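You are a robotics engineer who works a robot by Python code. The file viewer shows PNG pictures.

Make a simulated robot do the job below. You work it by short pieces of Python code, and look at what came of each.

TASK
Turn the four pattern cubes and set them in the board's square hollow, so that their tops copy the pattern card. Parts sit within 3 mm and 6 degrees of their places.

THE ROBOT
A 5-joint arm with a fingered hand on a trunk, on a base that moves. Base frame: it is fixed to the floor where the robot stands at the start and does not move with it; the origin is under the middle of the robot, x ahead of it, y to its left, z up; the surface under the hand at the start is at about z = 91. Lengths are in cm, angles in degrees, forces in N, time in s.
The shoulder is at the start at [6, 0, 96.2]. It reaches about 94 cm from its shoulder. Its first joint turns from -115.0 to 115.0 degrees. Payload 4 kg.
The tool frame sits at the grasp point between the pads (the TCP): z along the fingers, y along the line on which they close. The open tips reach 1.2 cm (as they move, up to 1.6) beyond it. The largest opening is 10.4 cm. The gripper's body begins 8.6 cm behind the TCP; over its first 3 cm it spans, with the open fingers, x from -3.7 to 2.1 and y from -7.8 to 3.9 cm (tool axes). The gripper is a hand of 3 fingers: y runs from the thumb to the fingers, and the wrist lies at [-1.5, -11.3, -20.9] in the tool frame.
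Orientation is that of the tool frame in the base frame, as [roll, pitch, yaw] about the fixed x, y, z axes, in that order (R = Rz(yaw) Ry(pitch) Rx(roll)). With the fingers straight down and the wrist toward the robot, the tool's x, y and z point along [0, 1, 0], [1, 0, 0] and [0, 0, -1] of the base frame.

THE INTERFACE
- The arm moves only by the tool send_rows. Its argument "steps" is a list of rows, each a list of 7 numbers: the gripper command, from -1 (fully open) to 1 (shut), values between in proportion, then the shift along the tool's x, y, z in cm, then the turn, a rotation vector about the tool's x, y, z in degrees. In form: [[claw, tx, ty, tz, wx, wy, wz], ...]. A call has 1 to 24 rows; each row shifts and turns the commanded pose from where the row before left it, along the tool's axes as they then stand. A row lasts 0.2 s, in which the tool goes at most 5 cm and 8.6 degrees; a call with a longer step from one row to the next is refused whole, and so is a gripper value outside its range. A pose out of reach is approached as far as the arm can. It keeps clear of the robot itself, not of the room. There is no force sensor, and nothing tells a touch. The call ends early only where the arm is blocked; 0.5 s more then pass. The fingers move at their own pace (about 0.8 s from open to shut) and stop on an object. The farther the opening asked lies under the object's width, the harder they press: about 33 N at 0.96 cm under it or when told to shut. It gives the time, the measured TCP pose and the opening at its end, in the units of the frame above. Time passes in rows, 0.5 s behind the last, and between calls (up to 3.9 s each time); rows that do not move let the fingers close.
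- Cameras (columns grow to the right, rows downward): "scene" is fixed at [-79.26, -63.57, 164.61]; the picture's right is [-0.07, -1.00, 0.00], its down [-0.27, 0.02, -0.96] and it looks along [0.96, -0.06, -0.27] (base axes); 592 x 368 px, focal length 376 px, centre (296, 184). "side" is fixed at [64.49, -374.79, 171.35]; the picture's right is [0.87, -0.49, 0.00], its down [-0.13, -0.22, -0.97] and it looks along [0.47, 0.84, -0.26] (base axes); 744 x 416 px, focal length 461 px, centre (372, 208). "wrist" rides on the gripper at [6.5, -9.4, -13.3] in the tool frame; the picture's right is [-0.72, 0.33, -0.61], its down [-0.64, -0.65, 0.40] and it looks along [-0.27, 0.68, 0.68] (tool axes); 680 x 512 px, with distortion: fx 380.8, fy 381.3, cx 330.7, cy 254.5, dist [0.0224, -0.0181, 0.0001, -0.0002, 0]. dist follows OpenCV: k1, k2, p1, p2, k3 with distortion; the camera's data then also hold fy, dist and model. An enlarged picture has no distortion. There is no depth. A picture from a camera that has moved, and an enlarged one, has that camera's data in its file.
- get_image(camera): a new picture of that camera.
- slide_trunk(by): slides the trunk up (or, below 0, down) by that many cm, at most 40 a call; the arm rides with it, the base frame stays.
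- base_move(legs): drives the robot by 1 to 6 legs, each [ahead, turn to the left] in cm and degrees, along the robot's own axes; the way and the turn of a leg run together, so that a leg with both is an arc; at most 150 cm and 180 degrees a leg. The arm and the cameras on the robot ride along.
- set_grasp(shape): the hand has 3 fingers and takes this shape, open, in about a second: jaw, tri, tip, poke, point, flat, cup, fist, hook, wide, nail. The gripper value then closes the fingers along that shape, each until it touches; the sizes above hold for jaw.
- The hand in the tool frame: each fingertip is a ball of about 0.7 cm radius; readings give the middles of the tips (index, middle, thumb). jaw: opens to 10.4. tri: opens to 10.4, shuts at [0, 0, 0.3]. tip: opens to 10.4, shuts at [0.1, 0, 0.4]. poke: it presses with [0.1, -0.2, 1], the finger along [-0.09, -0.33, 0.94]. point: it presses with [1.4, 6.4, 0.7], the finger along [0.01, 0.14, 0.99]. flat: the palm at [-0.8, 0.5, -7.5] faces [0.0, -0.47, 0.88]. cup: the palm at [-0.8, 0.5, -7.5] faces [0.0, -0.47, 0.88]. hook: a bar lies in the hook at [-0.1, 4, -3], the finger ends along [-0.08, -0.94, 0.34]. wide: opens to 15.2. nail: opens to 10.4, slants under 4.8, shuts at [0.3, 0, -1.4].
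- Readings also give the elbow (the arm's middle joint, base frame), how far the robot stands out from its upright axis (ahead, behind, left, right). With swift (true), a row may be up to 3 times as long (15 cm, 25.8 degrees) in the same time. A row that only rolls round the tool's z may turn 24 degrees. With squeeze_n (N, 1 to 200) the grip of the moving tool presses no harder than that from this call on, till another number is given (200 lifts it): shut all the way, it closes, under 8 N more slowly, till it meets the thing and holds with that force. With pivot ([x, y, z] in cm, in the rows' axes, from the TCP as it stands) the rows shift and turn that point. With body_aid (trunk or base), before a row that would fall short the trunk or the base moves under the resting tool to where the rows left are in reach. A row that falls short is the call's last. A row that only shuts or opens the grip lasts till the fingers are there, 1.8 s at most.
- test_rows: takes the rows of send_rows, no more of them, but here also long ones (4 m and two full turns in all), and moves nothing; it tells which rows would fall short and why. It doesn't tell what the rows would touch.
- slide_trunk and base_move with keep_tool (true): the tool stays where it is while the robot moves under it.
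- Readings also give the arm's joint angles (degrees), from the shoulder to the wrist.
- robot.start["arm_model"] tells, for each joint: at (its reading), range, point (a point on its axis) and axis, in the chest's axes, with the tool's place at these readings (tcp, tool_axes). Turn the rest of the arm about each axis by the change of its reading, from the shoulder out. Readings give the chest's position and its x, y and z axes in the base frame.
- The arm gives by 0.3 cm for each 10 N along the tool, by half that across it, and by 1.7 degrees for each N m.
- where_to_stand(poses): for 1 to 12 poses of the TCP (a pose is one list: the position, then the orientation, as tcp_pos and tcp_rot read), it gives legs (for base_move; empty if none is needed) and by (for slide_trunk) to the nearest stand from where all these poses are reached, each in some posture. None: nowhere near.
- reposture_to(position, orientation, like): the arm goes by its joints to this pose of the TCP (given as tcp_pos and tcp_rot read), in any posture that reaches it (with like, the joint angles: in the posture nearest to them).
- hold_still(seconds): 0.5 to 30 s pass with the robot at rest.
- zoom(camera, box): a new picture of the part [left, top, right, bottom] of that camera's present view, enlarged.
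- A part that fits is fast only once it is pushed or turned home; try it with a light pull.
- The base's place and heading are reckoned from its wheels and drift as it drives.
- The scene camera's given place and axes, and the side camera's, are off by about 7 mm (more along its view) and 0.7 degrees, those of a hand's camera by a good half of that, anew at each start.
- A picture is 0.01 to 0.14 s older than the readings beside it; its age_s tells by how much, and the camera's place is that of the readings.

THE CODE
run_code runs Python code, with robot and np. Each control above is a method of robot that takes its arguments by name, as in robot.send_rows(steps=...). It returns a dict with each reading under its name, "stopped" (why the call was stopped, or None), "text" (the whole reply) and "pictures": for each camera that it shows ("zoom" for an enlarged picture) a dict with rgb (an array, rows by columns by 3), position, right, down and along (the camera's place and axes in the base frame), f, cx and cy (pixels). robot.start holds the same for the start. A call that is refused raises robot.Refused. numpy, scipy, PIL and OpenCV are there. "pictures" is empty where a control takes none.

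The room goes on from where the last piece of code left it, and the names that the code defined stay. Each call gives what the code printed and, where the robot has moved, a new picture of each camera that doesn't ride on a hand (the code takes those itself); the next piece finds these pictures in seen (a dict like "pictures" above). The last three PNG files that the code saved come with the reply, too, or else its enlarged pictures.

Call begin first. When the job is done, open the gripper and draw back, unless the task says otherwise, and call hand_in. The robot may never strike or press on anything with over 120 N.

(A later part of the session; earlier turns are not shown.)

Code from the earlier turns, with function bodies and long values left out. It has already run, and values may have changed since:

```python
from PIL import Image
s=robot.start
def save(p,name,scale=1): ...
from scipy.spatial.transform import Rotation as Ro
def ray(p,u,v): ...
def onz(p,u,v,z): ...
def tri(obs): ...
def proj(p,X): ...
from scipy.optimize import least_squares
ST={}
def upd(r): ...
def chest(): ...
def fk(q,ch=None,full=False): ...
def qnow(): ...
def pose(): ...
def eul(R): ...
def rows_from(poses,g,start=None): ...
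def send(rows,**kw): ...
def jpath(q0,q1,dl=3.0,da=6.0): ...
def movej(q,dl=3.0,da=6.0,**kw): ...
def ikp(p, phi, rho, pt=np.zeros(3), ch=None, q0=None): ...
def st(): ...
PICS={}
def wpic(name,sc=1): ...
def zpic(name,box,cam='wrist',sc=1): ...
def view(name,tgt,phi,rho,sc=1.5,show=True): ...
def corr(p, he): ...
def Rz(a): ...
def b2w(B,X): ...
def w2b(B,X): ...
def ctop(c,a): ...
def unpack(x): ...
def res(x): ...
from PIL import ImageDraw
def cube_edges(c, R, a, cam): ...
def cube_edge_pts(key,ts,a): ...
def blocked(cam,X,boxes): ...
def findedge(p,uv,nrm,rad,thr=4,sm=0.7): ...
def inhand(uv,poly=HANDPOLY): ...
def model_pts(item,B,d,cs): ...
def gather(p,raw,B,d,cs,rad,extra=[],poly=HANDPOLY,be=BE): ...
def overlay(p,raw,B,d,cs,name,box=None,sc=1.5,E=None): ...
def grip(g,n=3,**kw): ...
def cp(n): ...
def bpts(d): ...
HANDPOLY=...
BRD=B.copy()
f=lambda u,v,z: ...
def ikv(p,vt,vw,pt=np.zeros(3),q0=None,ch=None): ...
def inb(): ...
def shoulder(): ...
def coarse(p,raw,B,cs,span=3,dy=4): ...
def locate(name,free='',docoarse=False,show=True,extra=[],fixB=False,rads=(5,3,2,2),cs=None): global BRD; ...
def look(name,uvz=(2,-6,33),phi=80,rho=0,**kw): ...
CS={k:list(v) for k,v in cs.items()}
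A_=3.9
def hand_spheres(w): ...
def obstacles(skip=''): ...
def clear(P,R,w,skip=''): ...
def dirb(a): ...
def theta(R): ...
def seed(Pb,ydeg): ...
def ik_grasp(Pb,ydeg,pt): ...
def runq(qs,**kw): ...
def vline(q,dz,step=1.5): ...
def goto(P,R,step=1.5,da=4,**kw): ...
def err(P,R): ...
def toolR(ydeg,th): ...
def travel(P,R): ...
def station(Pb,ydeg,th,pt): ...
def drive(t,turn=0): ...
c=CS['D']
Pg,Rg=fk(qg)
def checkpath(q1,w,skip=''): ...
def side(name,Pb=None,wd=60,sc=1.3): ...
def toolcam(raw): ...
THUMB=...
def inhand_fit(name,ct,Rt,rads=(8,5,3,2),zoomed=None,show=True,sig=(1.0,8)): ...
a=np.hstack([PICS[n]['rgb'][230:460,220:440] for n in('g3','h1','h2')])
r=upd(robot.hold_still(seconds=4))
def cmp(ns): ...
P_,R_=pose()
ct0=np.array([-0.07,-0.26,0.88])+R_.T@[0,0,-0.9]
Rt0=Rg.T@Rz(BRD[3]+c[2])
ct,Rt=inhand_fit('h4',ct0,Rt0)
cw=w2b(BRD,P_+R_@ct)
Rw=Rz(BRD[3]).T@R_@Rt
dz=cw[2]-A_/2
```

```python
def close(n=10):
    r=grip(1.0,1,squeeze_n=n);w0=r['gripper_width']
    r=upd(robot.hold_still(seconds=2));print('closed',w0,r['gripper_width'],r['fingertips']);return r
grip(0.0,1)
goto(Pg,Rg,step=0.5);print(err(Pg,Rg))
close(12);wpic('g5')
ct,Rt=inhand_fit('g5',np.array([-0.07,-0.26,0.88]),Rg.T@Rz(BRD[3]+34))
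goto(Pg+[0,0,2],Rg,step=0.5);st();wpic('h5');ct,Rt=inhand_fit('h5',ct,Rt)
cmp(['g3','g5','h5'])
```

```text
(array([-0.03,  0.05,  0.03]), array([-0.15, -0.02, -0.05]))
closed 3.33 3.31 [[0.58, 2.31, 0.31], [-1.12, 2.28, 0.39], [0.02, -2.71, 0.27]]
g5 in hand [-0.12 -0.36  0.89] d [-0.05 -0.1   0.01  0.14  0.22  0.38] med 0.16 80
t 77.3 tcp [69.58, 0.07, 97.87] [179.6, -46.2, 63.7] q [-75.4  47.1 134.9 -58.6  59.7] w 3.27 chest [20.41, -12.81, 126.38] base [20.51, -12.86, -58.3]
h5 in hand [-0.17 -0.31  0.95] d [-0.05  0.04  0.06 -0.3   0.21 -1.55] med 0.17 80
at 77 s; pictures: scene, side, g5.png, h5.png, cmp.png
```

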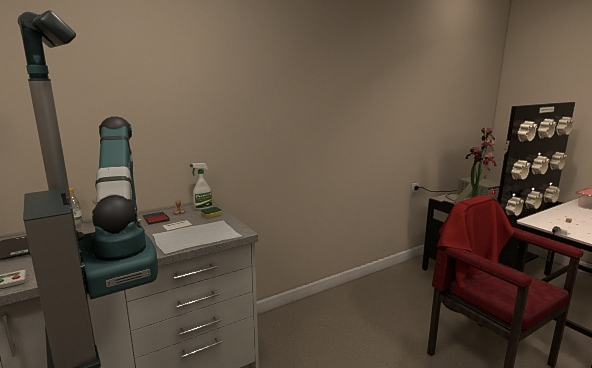

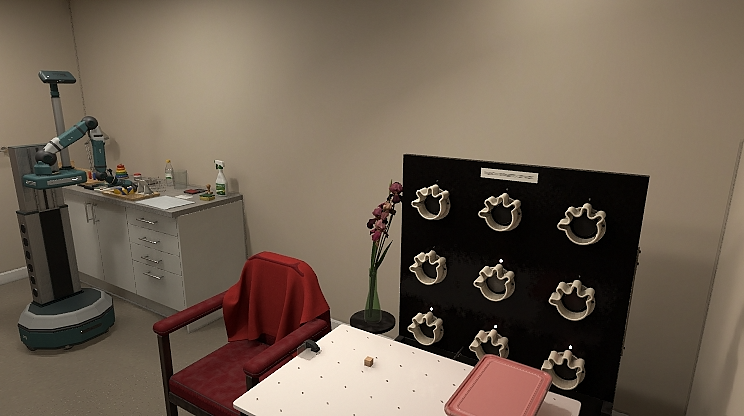

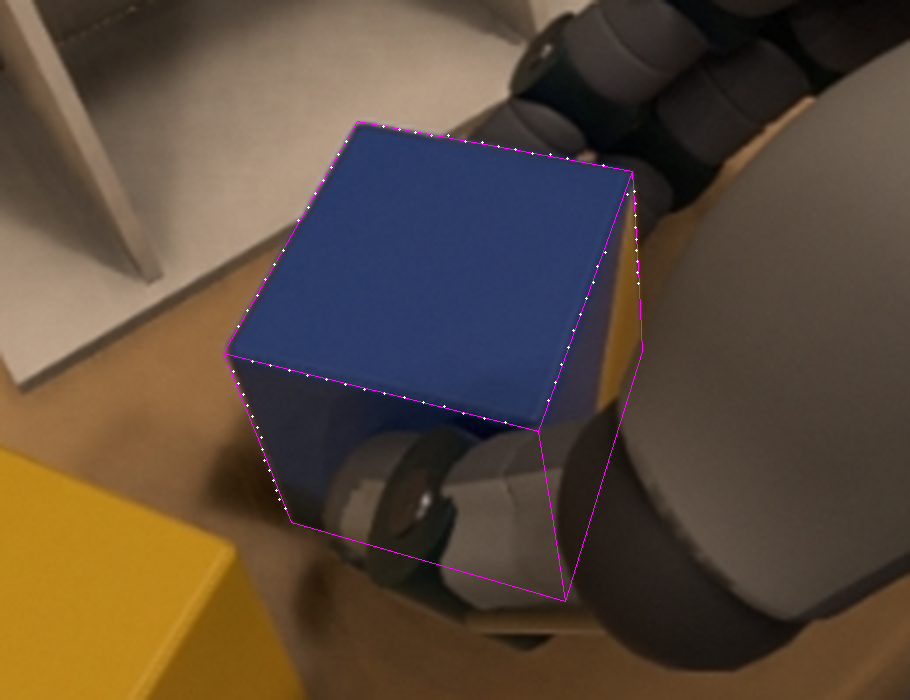

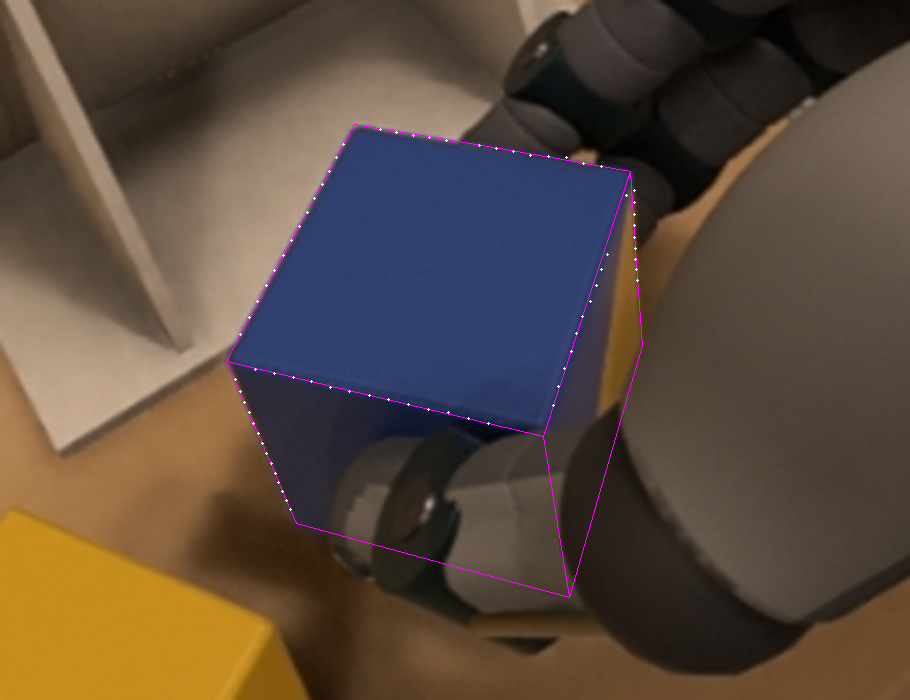

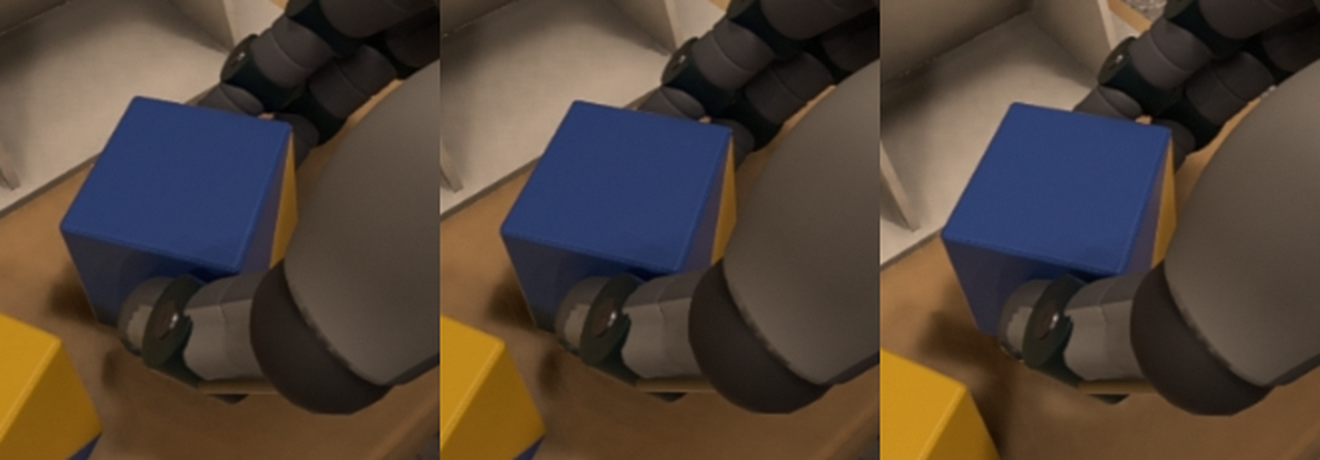

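```python
def proj(p,X):
    X=np.atleast_2d(X)-p['position']
    zc=np.maximum(X@p['along'],0.05);x=X@p['right']/zc;y=X@p['down']/zc
    if 'dist' in p:
        k1,k2,p1,p2,k3=p['dist'];r2=np.minimum(x*x+y*y,1.6);f=1+k1*r2+k2*r2*r2
        x,y=x*f+2*p1*x*y+p2*(r2+2*x*x),y*f+p1*(r2+2*y*y)+2*p2*x*y
    return np.stack([x*p['f']+p['cx'],y*p.get('fy',p['f'])+p['cy']],1)
POLY_OPEN=HANDPOLY.copy()
POLY_HOLD=np.array([(350,520),(415,400),(480,395),(500,375),(545,320),(585,295),(650,270),(680,240),(760,238),(870,275),(1020,300),(1020,768),(930,768),(770,560),(640,665),(560,680),(480,690),(395,660),(365,590)])/1.5
POLY_MID=np.array([(475,410),(500,375),(545,320),(585,295),(650,270),(680,240),(760,238),(870,275),(1020,300),(1020,768),(930,768),(770,560),(640,655),(570,682),(490,688),(400,650),(398,600),(440,570),(520,555),(545,500),(535,468),(510,440)])/1.5
def relabel(Rt,R):
    # the cube's axes renamed so that they lie nearest to the world axes R
    best=max(Ro.create_group('O').as_matrix(),key=lambda M:np.trace(R.T@Rt@M));return Rt@best,best
goto(Pg+[0,0,17],Rg,step=1.5);st();wpic('h6');ct,Rt=inhand_fit('h6',ct,Rt,show=False)
# new cube axes (x right, y away, z up) in the tool frame after the tumble
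Rn=np.stack([-Rt[:,2],Rt[:,0],-Rt[:,1]],1);print(np.linalg.det(Rn))
CD=CS.pop('D')
def put_pose(Pb,yaw,ct,Rn):
    R=Rz(BRD[3]+yaw)@Rn.T;return b2w(BRD,Pb)-R@ct,R
for sp in[(26.5,-4),(24,-4),(28,-4)]:
    P,R=put_pose([*sp,A_/2],0,ct,Rn);print(sp,travel(P,R),theta(R),clear(P,R,5.7),clear(P+[0,0,6],R,5.7))
```

```text
t 79.8 tcp [69.52, -0.0, 113.33] [-179.9, -45.9, 63.2] q [-75.3  16.  141.7 -33.9  59.9] w 3.23 chest [20.4, -12.81, 126.38] base [20.51, -12.86, -58.3]
h6 in hand [-0.14 -0.32  0.96] d [ 0.03 -0.01  0.01 -0.04 -0.38  0.85] med 0.15 81
0.9999999999999996
(26.5, -4) (np.float64(-38.30674094554114), np.float64(50.52826315859861)) -44.00011763413939 {'C': (3.45, 'index'), 'board': (1.12, 'index'), 'counter': (3.12, 'index'), 'card': (0.63, 'index')} {'card': (0.63, 'index')}
(24, -4) (np.float64(-40.88811915166295), np.float64(50.645907192892636)) -44.00011763413939 {'C': (2.11, 'index'), 'board': (1.12, 'index'), 'counter': (3.12, 'index'), 'card': (0.63, 'index')} {'card': (0.63, 'index')}
(28, -4) (np.float64(-36.757914021868054), np.float64(50.45767673802221)) -44.00011763413939 {'C': (3.76, 'palm'), 'board': (1.12, 'index'), 'counter': (3.12, 'index'), 'card': (0.63, 'index')} {'card': (0.63, 'index')}
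at 80 s; pictures: scene, side, h6.png
```

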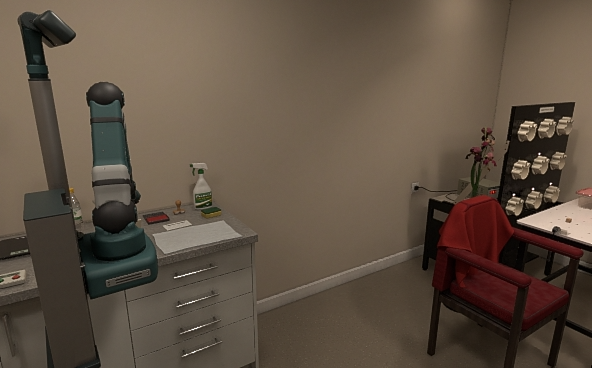

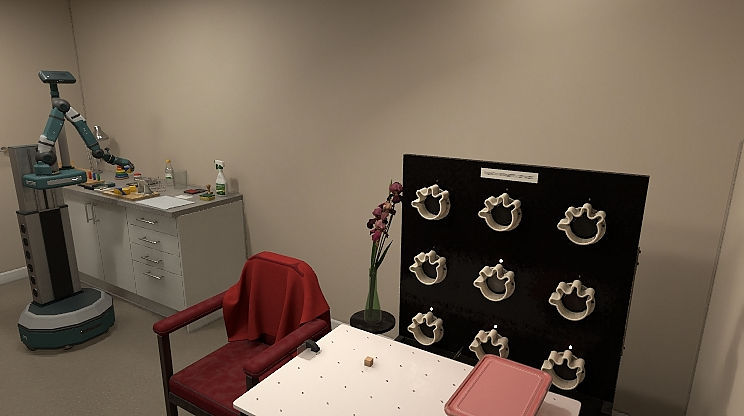

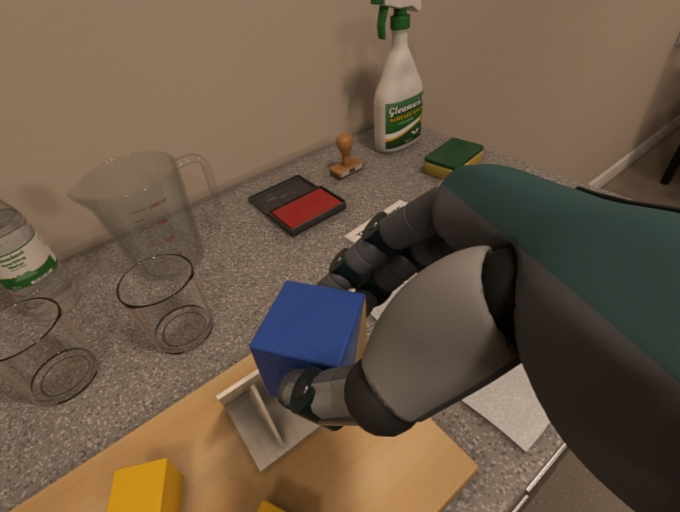

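```python
SP=[25,-4.7,A_/2];P,R=put_pose(SP,0,ct,Rn);t,_=travel(P,R);print(t)
q,e=ikp(b2w(BRD,[22,-8,22]),60,0);print(q,checkpath(q,4));movej(q)
drive(t)
HANDPOLY=POLY_HOLD
look('l3',(4,-8,35),78,0,docoarse=True,free='C');inb()
P,R=put_pose(SP,0,ct,Rn);print(travel(P,R))
```

```text
-39.18622287858341
[-78.35   5.29 129.81  14.9    0.  ] {}
base in board [-28.47 -52.42] heading 2.57 shoulder [-22.65 -51.9   33.22] tcp [-17.31  -8.94  21.79]
l3 B [ 60.    21.87  93.23 -59.98] dB [0.31 0.51 0.02 0.29] dv [-0.    0.    0.01 -0.02  0.07 -0.01] med 0.09 n 211 {'C': [16.34, -2.55, 27.07]}
base in board [-28.43 -52.79] heading 2.28 shoulder [-22.38 -52.3   33.29] tcp [ 11.54 -10.55  19.01]
(np.float64(-0.7534997262931009), np.float64(49.824531175683724))
at 88 s; pictures: scene, side, l3.png
```

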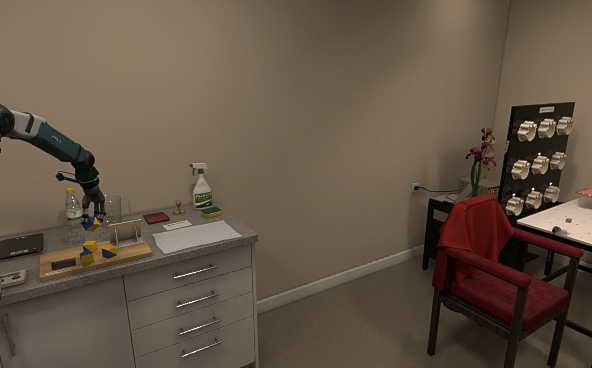

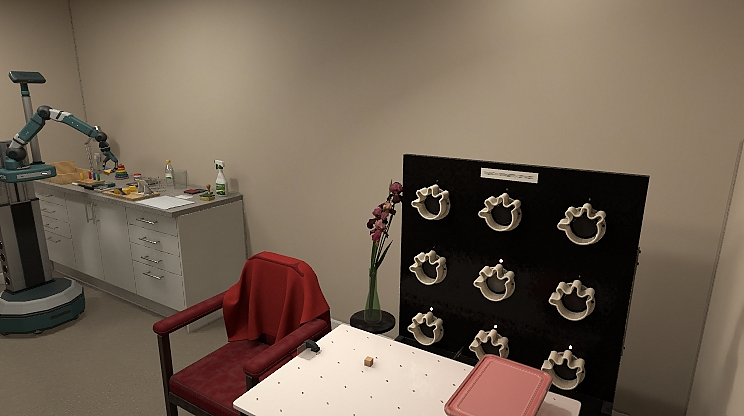

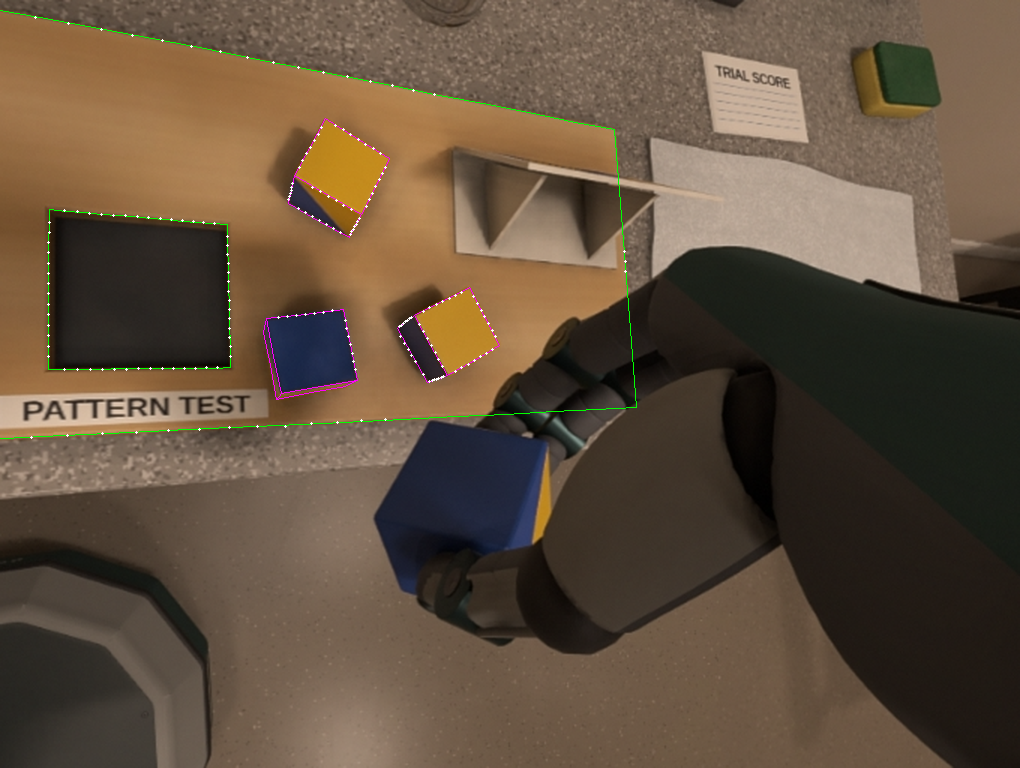

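```python
ct,Rt=inhand_fit('l3',ct,Rt,show=False);Rn=np.stack([-Rt[:,2],Rt[:,0],-Rt[:,1]],1)
def ik_put(Pb,ct,Rn,yaw=0):
    ydeg=np.degrees(np.arctan2(*(Rz(yaw)@Rn.T@[0,1,0])[1::-1]))
    q,e=ikv(b2w(BRD,Pb),Rn[:,2],[0,0,1],ct,seed(Pb,ydeg));P,R=fk(q)
    return q,e,eul(Rz(BRD[3]).T@R@Rn)
SP=[25.7,-4.7,A_/2]
qp,e,ang=ik_put(SP,ct,Rn);Pp,Rp=fk(qp);print(qp,e,ang,clear(Pp,Rp,5.3))
qh,e,ang=ik_put(np.add(SP,[0,0,15]),ct,Rn);print(qh,e,checkpath(qh,4))
movej(qh,da=5);goto(Pp+[0,0,2],Rp);print(err(Pp+[0,0,2],Rp));st()
wpic('p1');ct,Rn=inhand_fit('p1',ct,Rn)
P_,R_=pose();print(w2b(BRD,P_+R_@ct),eul(Rz(BRD[3]).T@R_@Rn))
def scene(name,Pb,wd=70,sc=1.6):
    c=proj(s['pictures']['scene'],b2w(BRD0,Pb)+[2.5,-0.5,0])[0];return zpic(name,[c[0]-wd/2,c[1]-wd*.31,c[0]+wd/2,c[1]+wd*.31],'scene',sc)
BRD0=np.array([59.98,20.84,93.22,-60.79])
_=scene('sc',np.add(SP,[-4,0,3]))
```

```text
l3 in hand [-0.12 -0.33  0.95] d [ 0.02 -0.01 -0.    1.44  0.3   1.18] med 0.13 77
[-44.95  57.22  96.35 -29.22 -57.77] 2.5217253628417584e-13 [ 0.   -0.   -1.76] {'C': (2.76, 'index'), 'board': (1.14, 'index'), 'counter': (3.14, 'index'), 'card': (1.54, 'index')}
[-44.94  37.7  101.56 -14.9  -57.77] 1.1068203553188127e-12 {}
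(array([0.16, 0.14, 0.04]), array([ 0.37, -0.19,  0.01]))
t 93.4 tcp [68.9, -2.0, 97.82] [178.5, 44.5, 118.7] q [-44.9  54.4  97.6 -28.  -57.7] w 3.32 chest [0.32, 20.14, 126.52] base [0.07, 20.07, -57.7]
p1 in hand [-0.12 -0.38  0.84] d [-0.01 -0.06 -0.12  0.68  0.42  0.18] med 0.09 77
[25.79 -4.61  4.07] [ 0.01  0.24 -2.35]
at 93 s; pictures: scene, side, p1.png, sc.png
```

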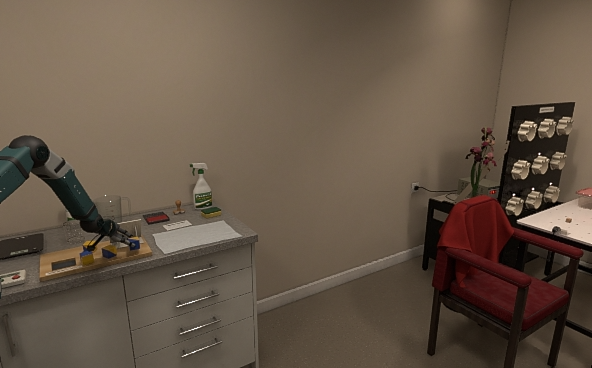

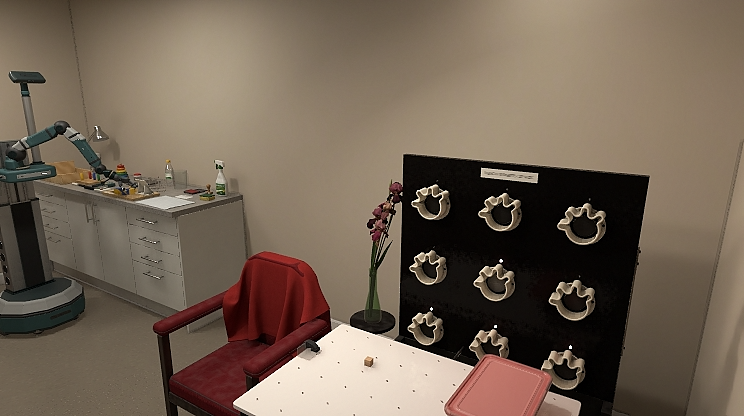

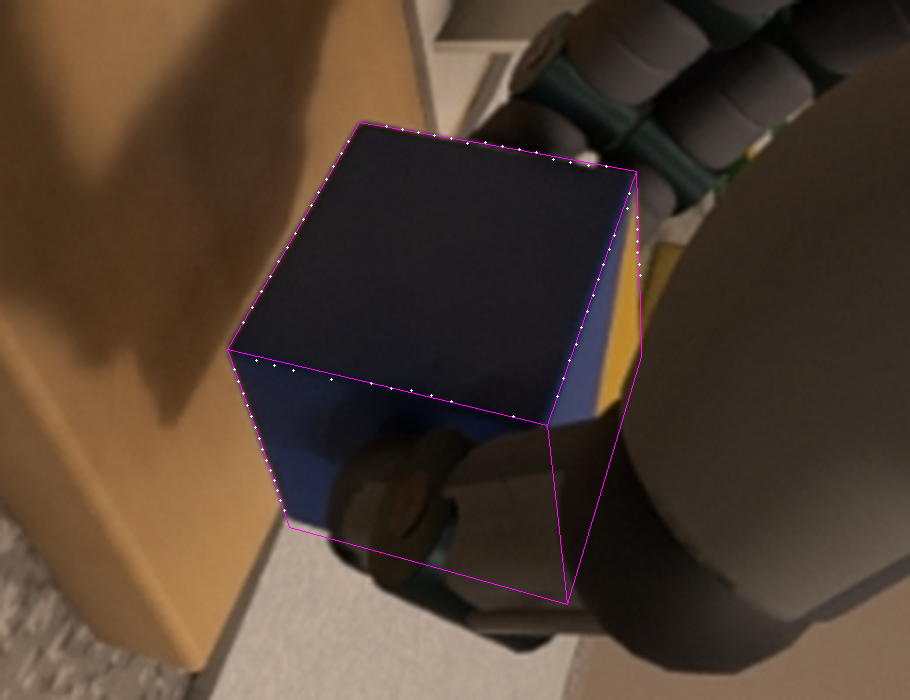

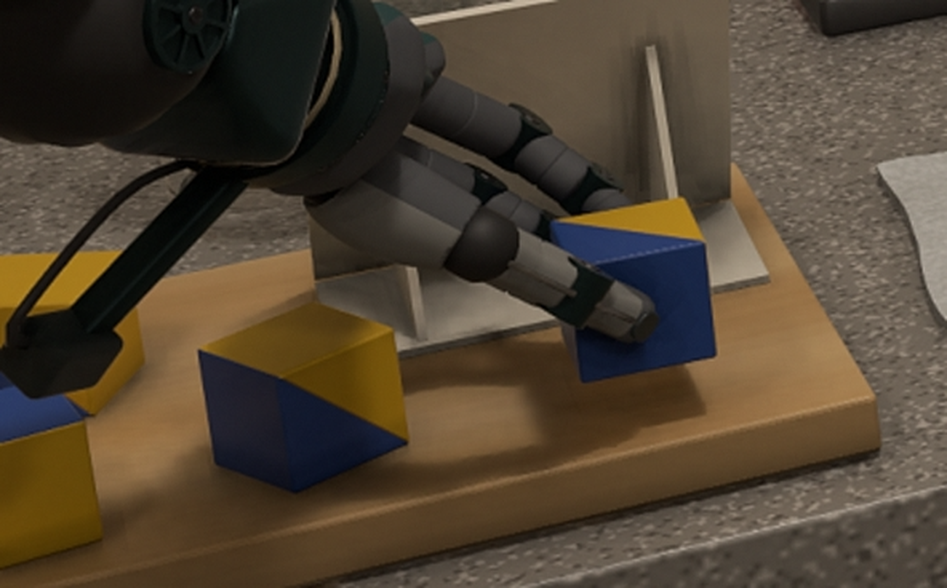

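```python
def shift(db,step=0.5,**kw):
    P_,R_=pose();return goto(P_+Rz(BRD[3])@np.array(db,float),R_,step=step,**kw)
cw=w2b(BRD,P_+R_@ct)
shift([0,0,-(cw[2]-A_/2)],0.4);st();wpic('p2');c2,R2=inhand_fit('p2',ct,Rn,show=False)
P_,R_=pose();cw=w2b(BRD,P_+R_@c2);aw=eul(Rz(BRD[3]).T@R_@R2);print(cw,aw)
grip(-0.02,2);wpic('p3');inhand_fit('p3',c2,R2,show=False)
CS['D']=[cw[0],cw[1],aw[2]]
shift([0,-0.3,5],1);shift([0,-1,12],2);st()
HANDPOLY=POLY_MID
look('l4',(16,-8,33),72,0,free='D');
```

```text
t 94.9 tcp [68.76, -1.94, 95.7] [178.5, 44.6, 118.7] q [-45.   57.2  96.4 -29.7 -57.7] w 3.33 chest [0.33, 20.15, 126.52] base [0.07, 20.07, -57.7]
p2 in hand [-0.15 -0.35  0.88] d [-0.03  0.04  0.05 -1.75 -0.18 -1.15] med 0.2 75
[25.72 -4.67  1.94] [ 0.45 -0.07 -0.3 ]
p3 in hand [-0.2  -0.21  1.2 ] d [-0.05  0.14  0.32  0.57  2.59 -2.03] med 0.24 77
t 100.3 tcp [67.62, -2.67, 112.86] [179.1, 44.8, 118.6] q [-44.2  34.2 103.5 -13.6 -58.3] w 5.28 chest [0.32, 20.14, 126.52] base [0.07, 20.07, -57.7]
l4 B [ 60.19  21.85  93.22 -59.87] dB [ 0.19 -0.02 -0.01  0.11] dv [-0.    0.    0.    0.01  0.06 -0.  ] med 0.2 n 117 {'D': [25.59, -4.62, -0.61]}
at 104 s; pictures: scene, side, p2.png, p3.png, l4.png
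```

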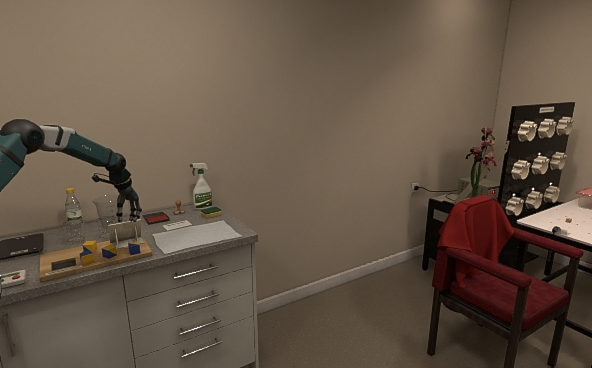

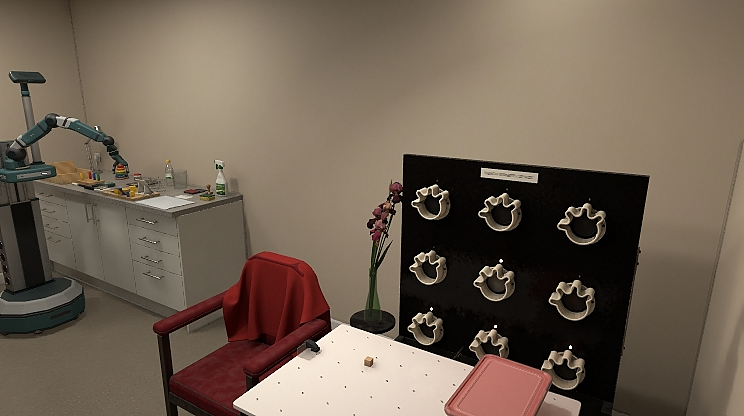

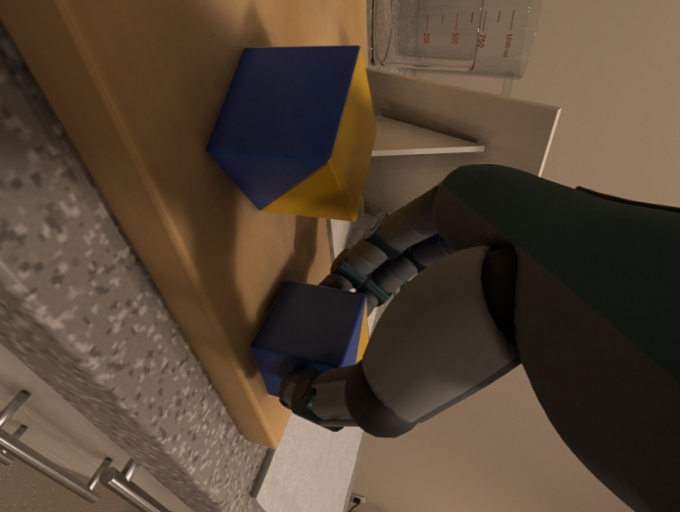

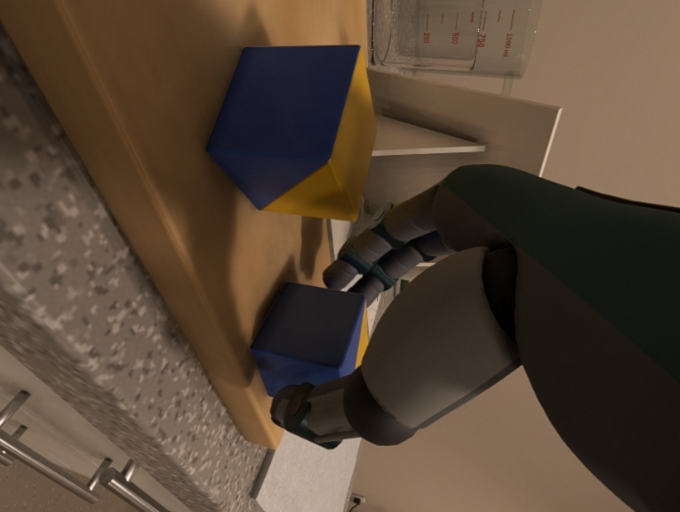

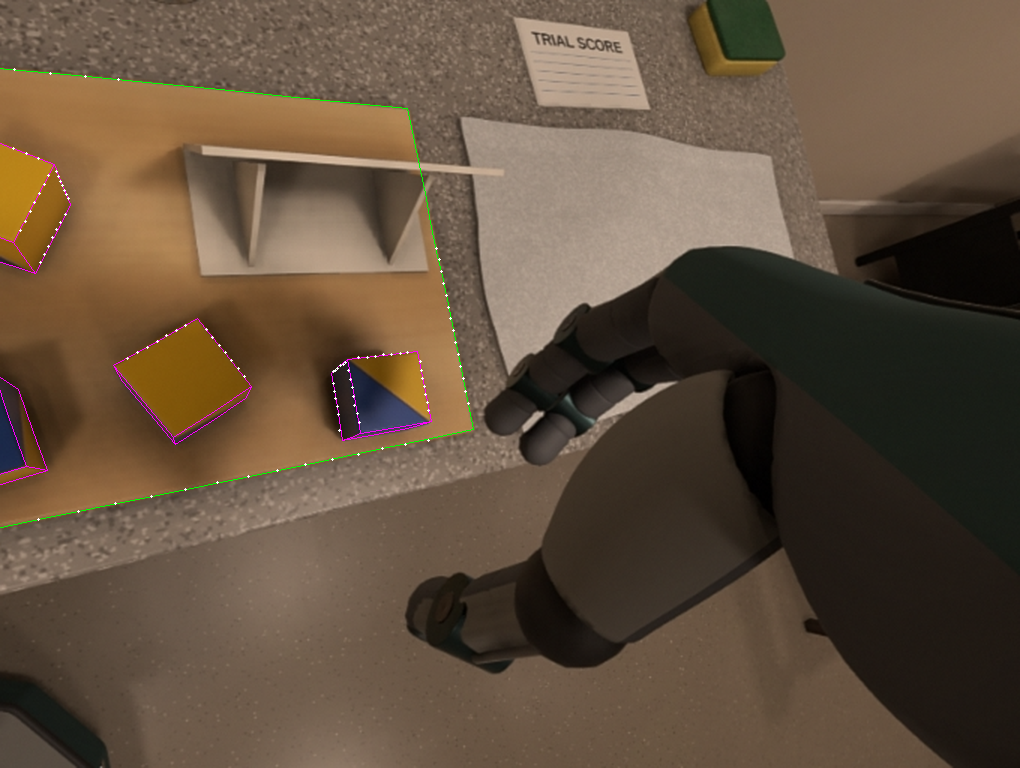

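```python
PTV=np.array([-0.2,-0.3,0.35+A_/2-0.65])
q,e=ikp(b2w(BRD,[-18,-8,22]),60,0);print(q,checkpath(q,5.3))
q,e=ikp(b2w(BRD,[-24,-9,22]),60,0);print(q,checkpath(q,5.3));movej(q)
c=CS['D'];t=station([c[0],c[1],A_/2],90+c[2],0,PTV);print(t)
drive(t[0])
look('l5',(17,-7,33),78,0,docoarse=True,free='D');inb()
c=CS['D'];qg,e=ik_grasp([c[0],c[1],A_/2],90+c[2],PTV);Pg,Rg=fk(qg);print(qg,e,'theta',theta(Rg),clear(Pg,Rg,5.3,'D'),station([c[0],c[1],A_/2],90+c[2],0,PTV))
```

```text
[-80.03   7.44 127.33  15.22   0.  ] {}
[-87.73   5.68 129.58  14.74   0.  ] {}
(np.float64(49.017811566498814), np.float64(34.85646643117068))
base in board [ 20.4  -51.12] heading 2.07 shoulder [ 26.74 -50.83  33.24] tcp [25.26 -7.4  22.14]
l5 B [ 59.81  22.01  93.25 -59.58] dB [-0.38  0.15  0.03  0.29] dv [-0.01  0.    0.03  0.01  0.02  0.  ] med 0.11 n 166 {'D': [25.58, -4.66, -1.86]}
base in board [ 20.45 -50.97] heading 1.78 shoulder [ 26.86 -50.71  33.21] tcp [23.78 -3.87 16.99]
[-88.    36.72 130.16 -23.89   2.01] 2.6089626933207324e-14 theta 1.2081879334527048 {'board': (2.43, 'middle'), 'card': (1.49, 'index')} (np.float64(-1.4529540304441328), np.float64(35.03685482259545))
at 113 s; pictures: scene, side, l5.png
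```

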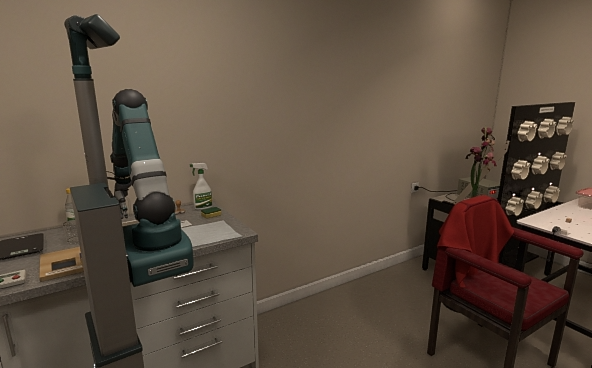

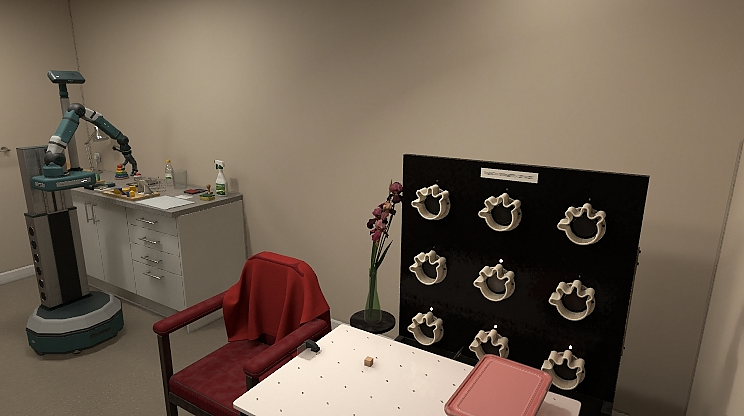

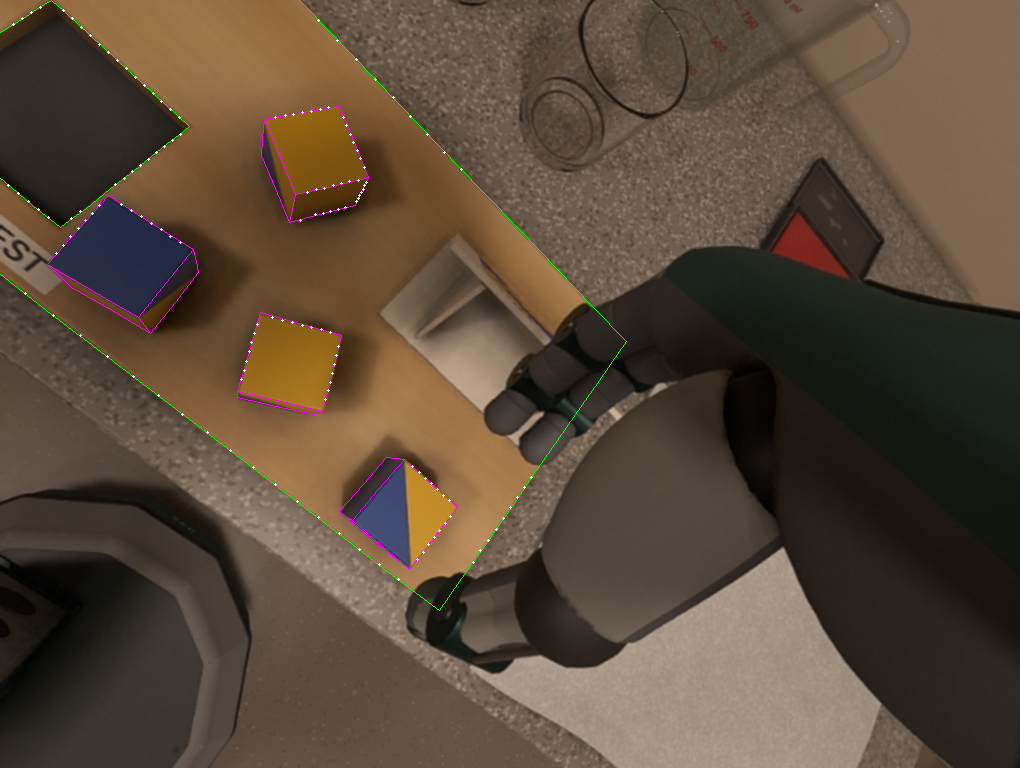

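```python
yaw=-1.2
qg,e=ik_grasp([c[0],c[1],A_/2],90+yaw,PTV);Pg,Rg=fk(qg);print(theta(Rg))
qh,e=ik_grasp([c[0],c[1],A_/2+13],90+yaw,PTV);print(qh,e,checkpath(qh,5.3))
movej(qh);goto(Pg+[0,0,3],Rg);print(err(Pg+[0,0,3],Rg));goto(Pg,Rg,step=0.6);print(err(Pg,Rg))
wpic('g6');P_,R_=pose()
ct,Rn=inhand_fit('g6',R_.T@(b2w(BRD,[c[0],c[1],A_/2])-P_),R_.T@Rz(BRD[3]+yaw))
print(w2b(BRD,P_+R_@ct),eul(Rz(BRD[3]).T@R_@Rn))
zpic('g6z',[200,240,440,420]);c2,R2=inhand_fit('g6z',ct,Rn,rads=(8,5,4));print(w2b(BRD,P_+R_@c2),eul(Rz(BRD[3]).T@R_@R2))
_=side('sd',wd=30)
```

```text
0.7682061322547666
[-88.07  14.91 131.67  -3.58   1.28] 5.253303043424133e-14 {}
(array([0.01, 0.15, 0.02]), array([-0.1 , -0.07, -0.12]))
(array([ 0.02, -0.1 , -0.05]), array([-0.  , -0.07, -0.12]))
g6 in hand [-0.2  -0.32  1.49] d [-0.03 -0.12 -0.11 -0.84 -0.54  0.93] med 0.19 82
[25.61 -4.78  2.06] [ 0.83 -0.53 -2.15]
g6z in hand [-0.26 -0.21  1.64] d [-0.06  0.11  0.15  2.18  0.05 -0.56] med 0.14 77
[25.67 -4.67  1.91] [-1.35 -0.5  -1.54]
at 118 s; pictures: scene, side, g6.png, g6z.png, sd.png
```

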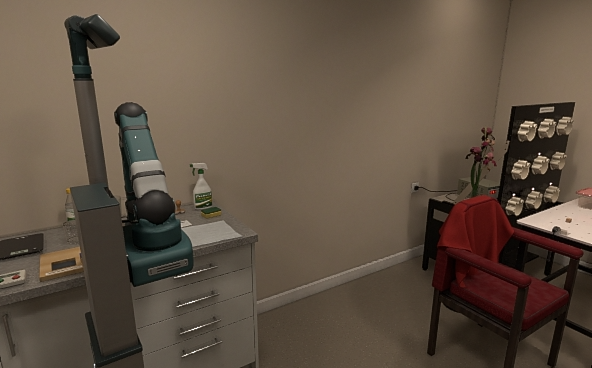

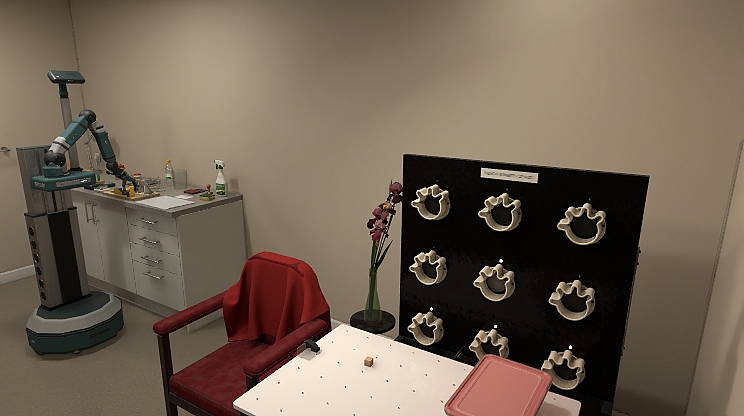

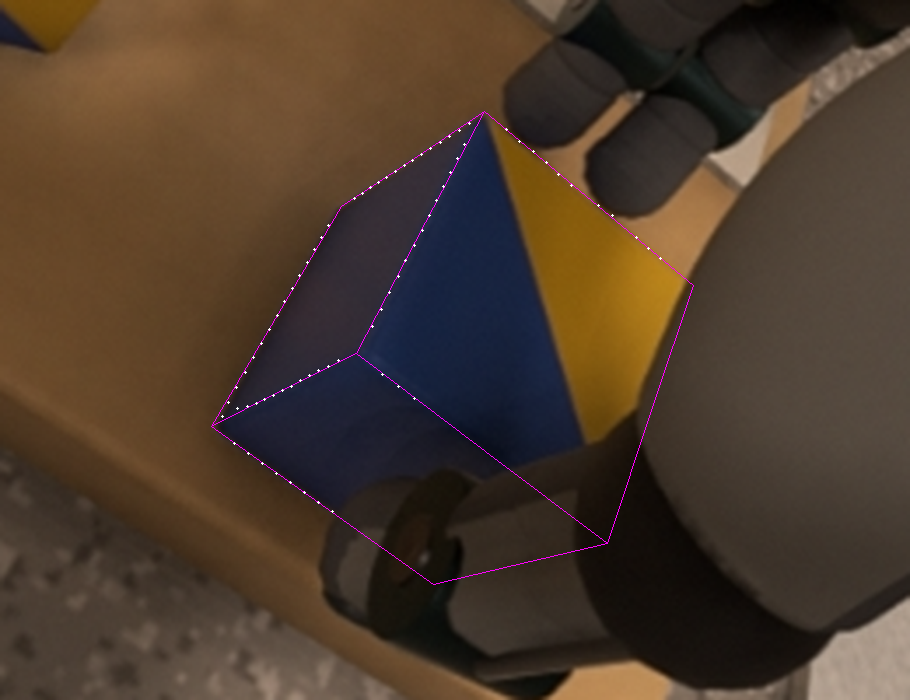

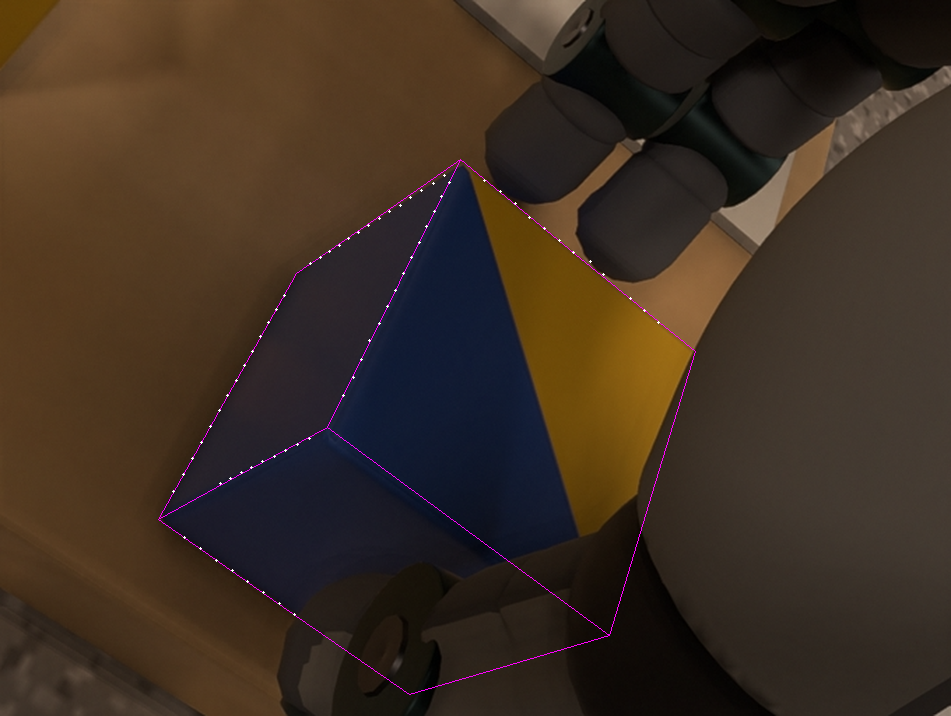

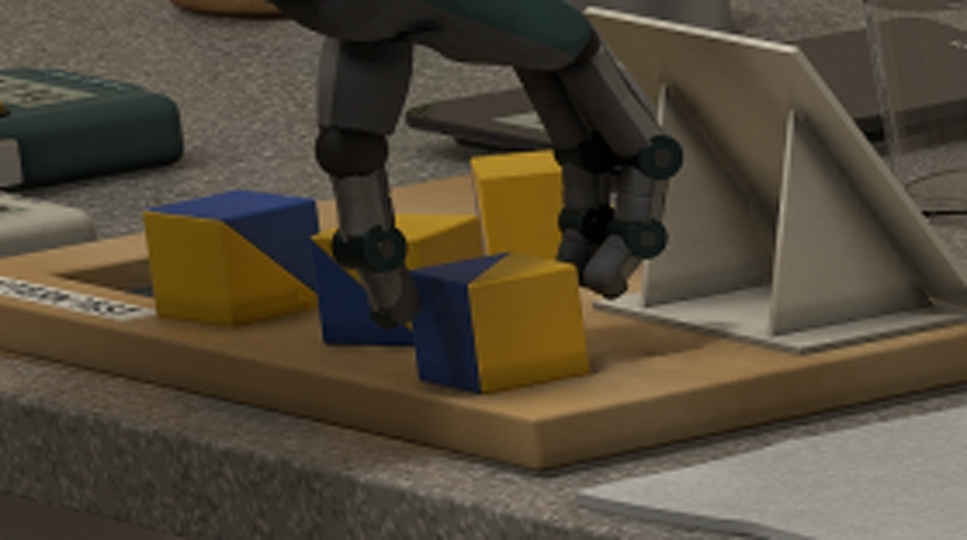

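```python
RB=0.1
def cube_feats(c_,R_,cam,a,diag=None):
    F=[]
    for key,vi,vj in cube_edges(c_,R_,a,cam):
        sil=min(vi,vj)<0
        if sil and max(vi,vj)>0.12: F.append(('s',key,1.0))
        elif not sil and min(vi,vj)>0.12: F.append(('i',key,0.2))
    if diag is not None: F.append(('d',diag,1.0))
    return F
def feat_pts(ft,ts,c_,R_,cam,a):
    kind,key,_=ft;ts=np.array(ts)
    if kind=='d':
        return np.stack([(ts-.5)*a,key*(ts-.5)*a,0*ts+a/2],1)@R_.T+c_
    ax,i,j,si,sj=key;L=cube_edge_pts(key,ts,a);L[:,i]-=si*RB;L[:,j]-=sj*RB
    out=np.zeros(3);out[i]=si;out[j]=sj;out/=np.sqrt(2)
    if kind=='s':
        v=R_.T@(cam-c_)-L.mean(0);n=np.cross(v,np.eye(3)[ax]);n/=np.linalg.norm(n);n*=np.sign(n@out);out=n
    return (L+RB*out)@R_.T+c_
def fit_cube(p,raw,c0,R0_,diag=None,rads=(8,5,4),sig=(1.0,8),mask=None,fita=False,name=None,a0=None):
    a0=a0 or A_;x=np.zeros(7);cam=p['position'];sg=np.r_[np.broadcast_to(sig[0],3),np.broadcast_to(sig[1],3),0.2 if fita else 1e-4]
    po=lambda x:(c0+x[:3],Ro.from_rotvec(x[3:6],degrees=True).as_matrix()@R0_,a0+x[6])
    sp=0.5*max(1,p['f']/380/1.5)
    for rad in rads:
        c_,R_,a=po(x);E=[]
        for ft in cube_feats(c_,R_,cam,a,diag):
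            ts=np.linspace(0.1,0.9,16);Xt=feat_pts(ft,ts,c_,R_,cam,a)
            uv=proj(p,Xt);t=np.gradient(uv,axis=0);t/=np.linalg.norm(t,axis=1)[:,None];n=np.stack([-t[:,1],t[:,0]],1)
            e,ok=findedge(raw,uv,n,rad,thr=2.5,sm=1.0)
            if mask is not None: ok&=~mask(Xt)
            if ok.sum()>=3:E.append((ft,ts[ok],e[ok],n[ok]))
        def f(x):
            c_,R_,a=po(x)
            return np.r_[np.concatenate([((proj(p,feat_pts(ft,ts,c_,R_,cam,a))-e)*n).sum(1)/sp*ft[2] for ft,ts,e,n in E]),x/sg]
        r=least_squares(f,x,loss='cauchy');x=r.x
    c_,R_,a=po(x)
    if name:
        sc=1.4;im=Image.fromarray(raw['rgb']);im=im.resize((int(im.width*sc),int(im.height*sc)),Image.LANCZOS);dr=ImageDraw.Draw(im)
        g=lambda uv:[((u+0.5)*sc,(v+0.5)*sc) for u,v in uv]
        for ft in cube_feats(c_,R_,cam,a,diag):dr.line(g(proj(p,feat_pts(ft,np.linspace(0,1,3),c_,R_,cam,a))),fill=(255,0,255))
        for ft,ts,e,n in E:
            for u,v in g(e):dr.ellipse([u-1,v-1,u+1,v+1],fill=(255,255,255))
        im.save(name+'.png')
    return c_,R_,a,round(float(np.median(np.abs(r.fun))*sp),2),len(r.fun)
thumbmask=lambda Xt:inhand(proj(toolcam(PICS['g3']),Xt),THUMB)
def held(name,ct,Rn,diag=None,show=True,rads=(14,8,5,4),**kw):
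    raw=zpic(name,[200,240,440,420])
    c_,R_,a,m,n=fit_cube(toolcam(raw),raw,ct,Rn,diag,rads=rads,mask=thumbmask,name=name if show else None,**kw)
    P1,R1=pose();print(name,'in tool',c_,'turn',Ro.from_matrix(R_@Rn.T).as_rotvec(degrees=True),'| board',w2b(BRD,P1+R1@c_),eul(Rz(BRD[3]).T@R1@R_),'med',m,n)
    return c_,R_
ct,Rn=held('g6z',ct,Rn,-1,show=False)
close(10)
ct,Rn=held('g7',ct,Rn,-1)
shift([0,0,2],0.4);robot.hold_still(seconds=1);st()
ct,Rn=held('g8',ct,Rn,-1)
_=side('sd',wd=30)
```

```text
g6z in tool [-0.18 -0.36  1.4 ] turn [ 1.63  0.42 -0.43] | board [25.58 -4.83  2.16] [-0.81 -0.13 -1.69] med 0.29 103
closed 3.51 3.4 [[0.64, 2.39, 0.39], [-1.07, 2.25, 0.45], [0.06, -2.67, 0.33]]
g7 in tool [-0.15 -0.36  1.39] turn [0.36 0.13 0.52] | board [25.57 -4.82  2.15] [-1.18 -0.01 -2.21] med 0.31 106
t 122.2 tcp [68.74, -2.39, 98.87] [-180.0, -0.7, 119.1] q [-87.9  32.9 131.5 -21.4   1.4] w 3.4 chest [26.49, -21.75, 126.46] base [26.21, -21.44, -57.8]
g8 in tool [-0.14 -0.39  1.39] turn [0.06 0.41 0.12] | board [25.67 -5.04  4.23] [-1.24  0.4  -2.33] med 0.28 105
at 123 s; pictures: scene, side, g7.png, g8.png, sd.png
```

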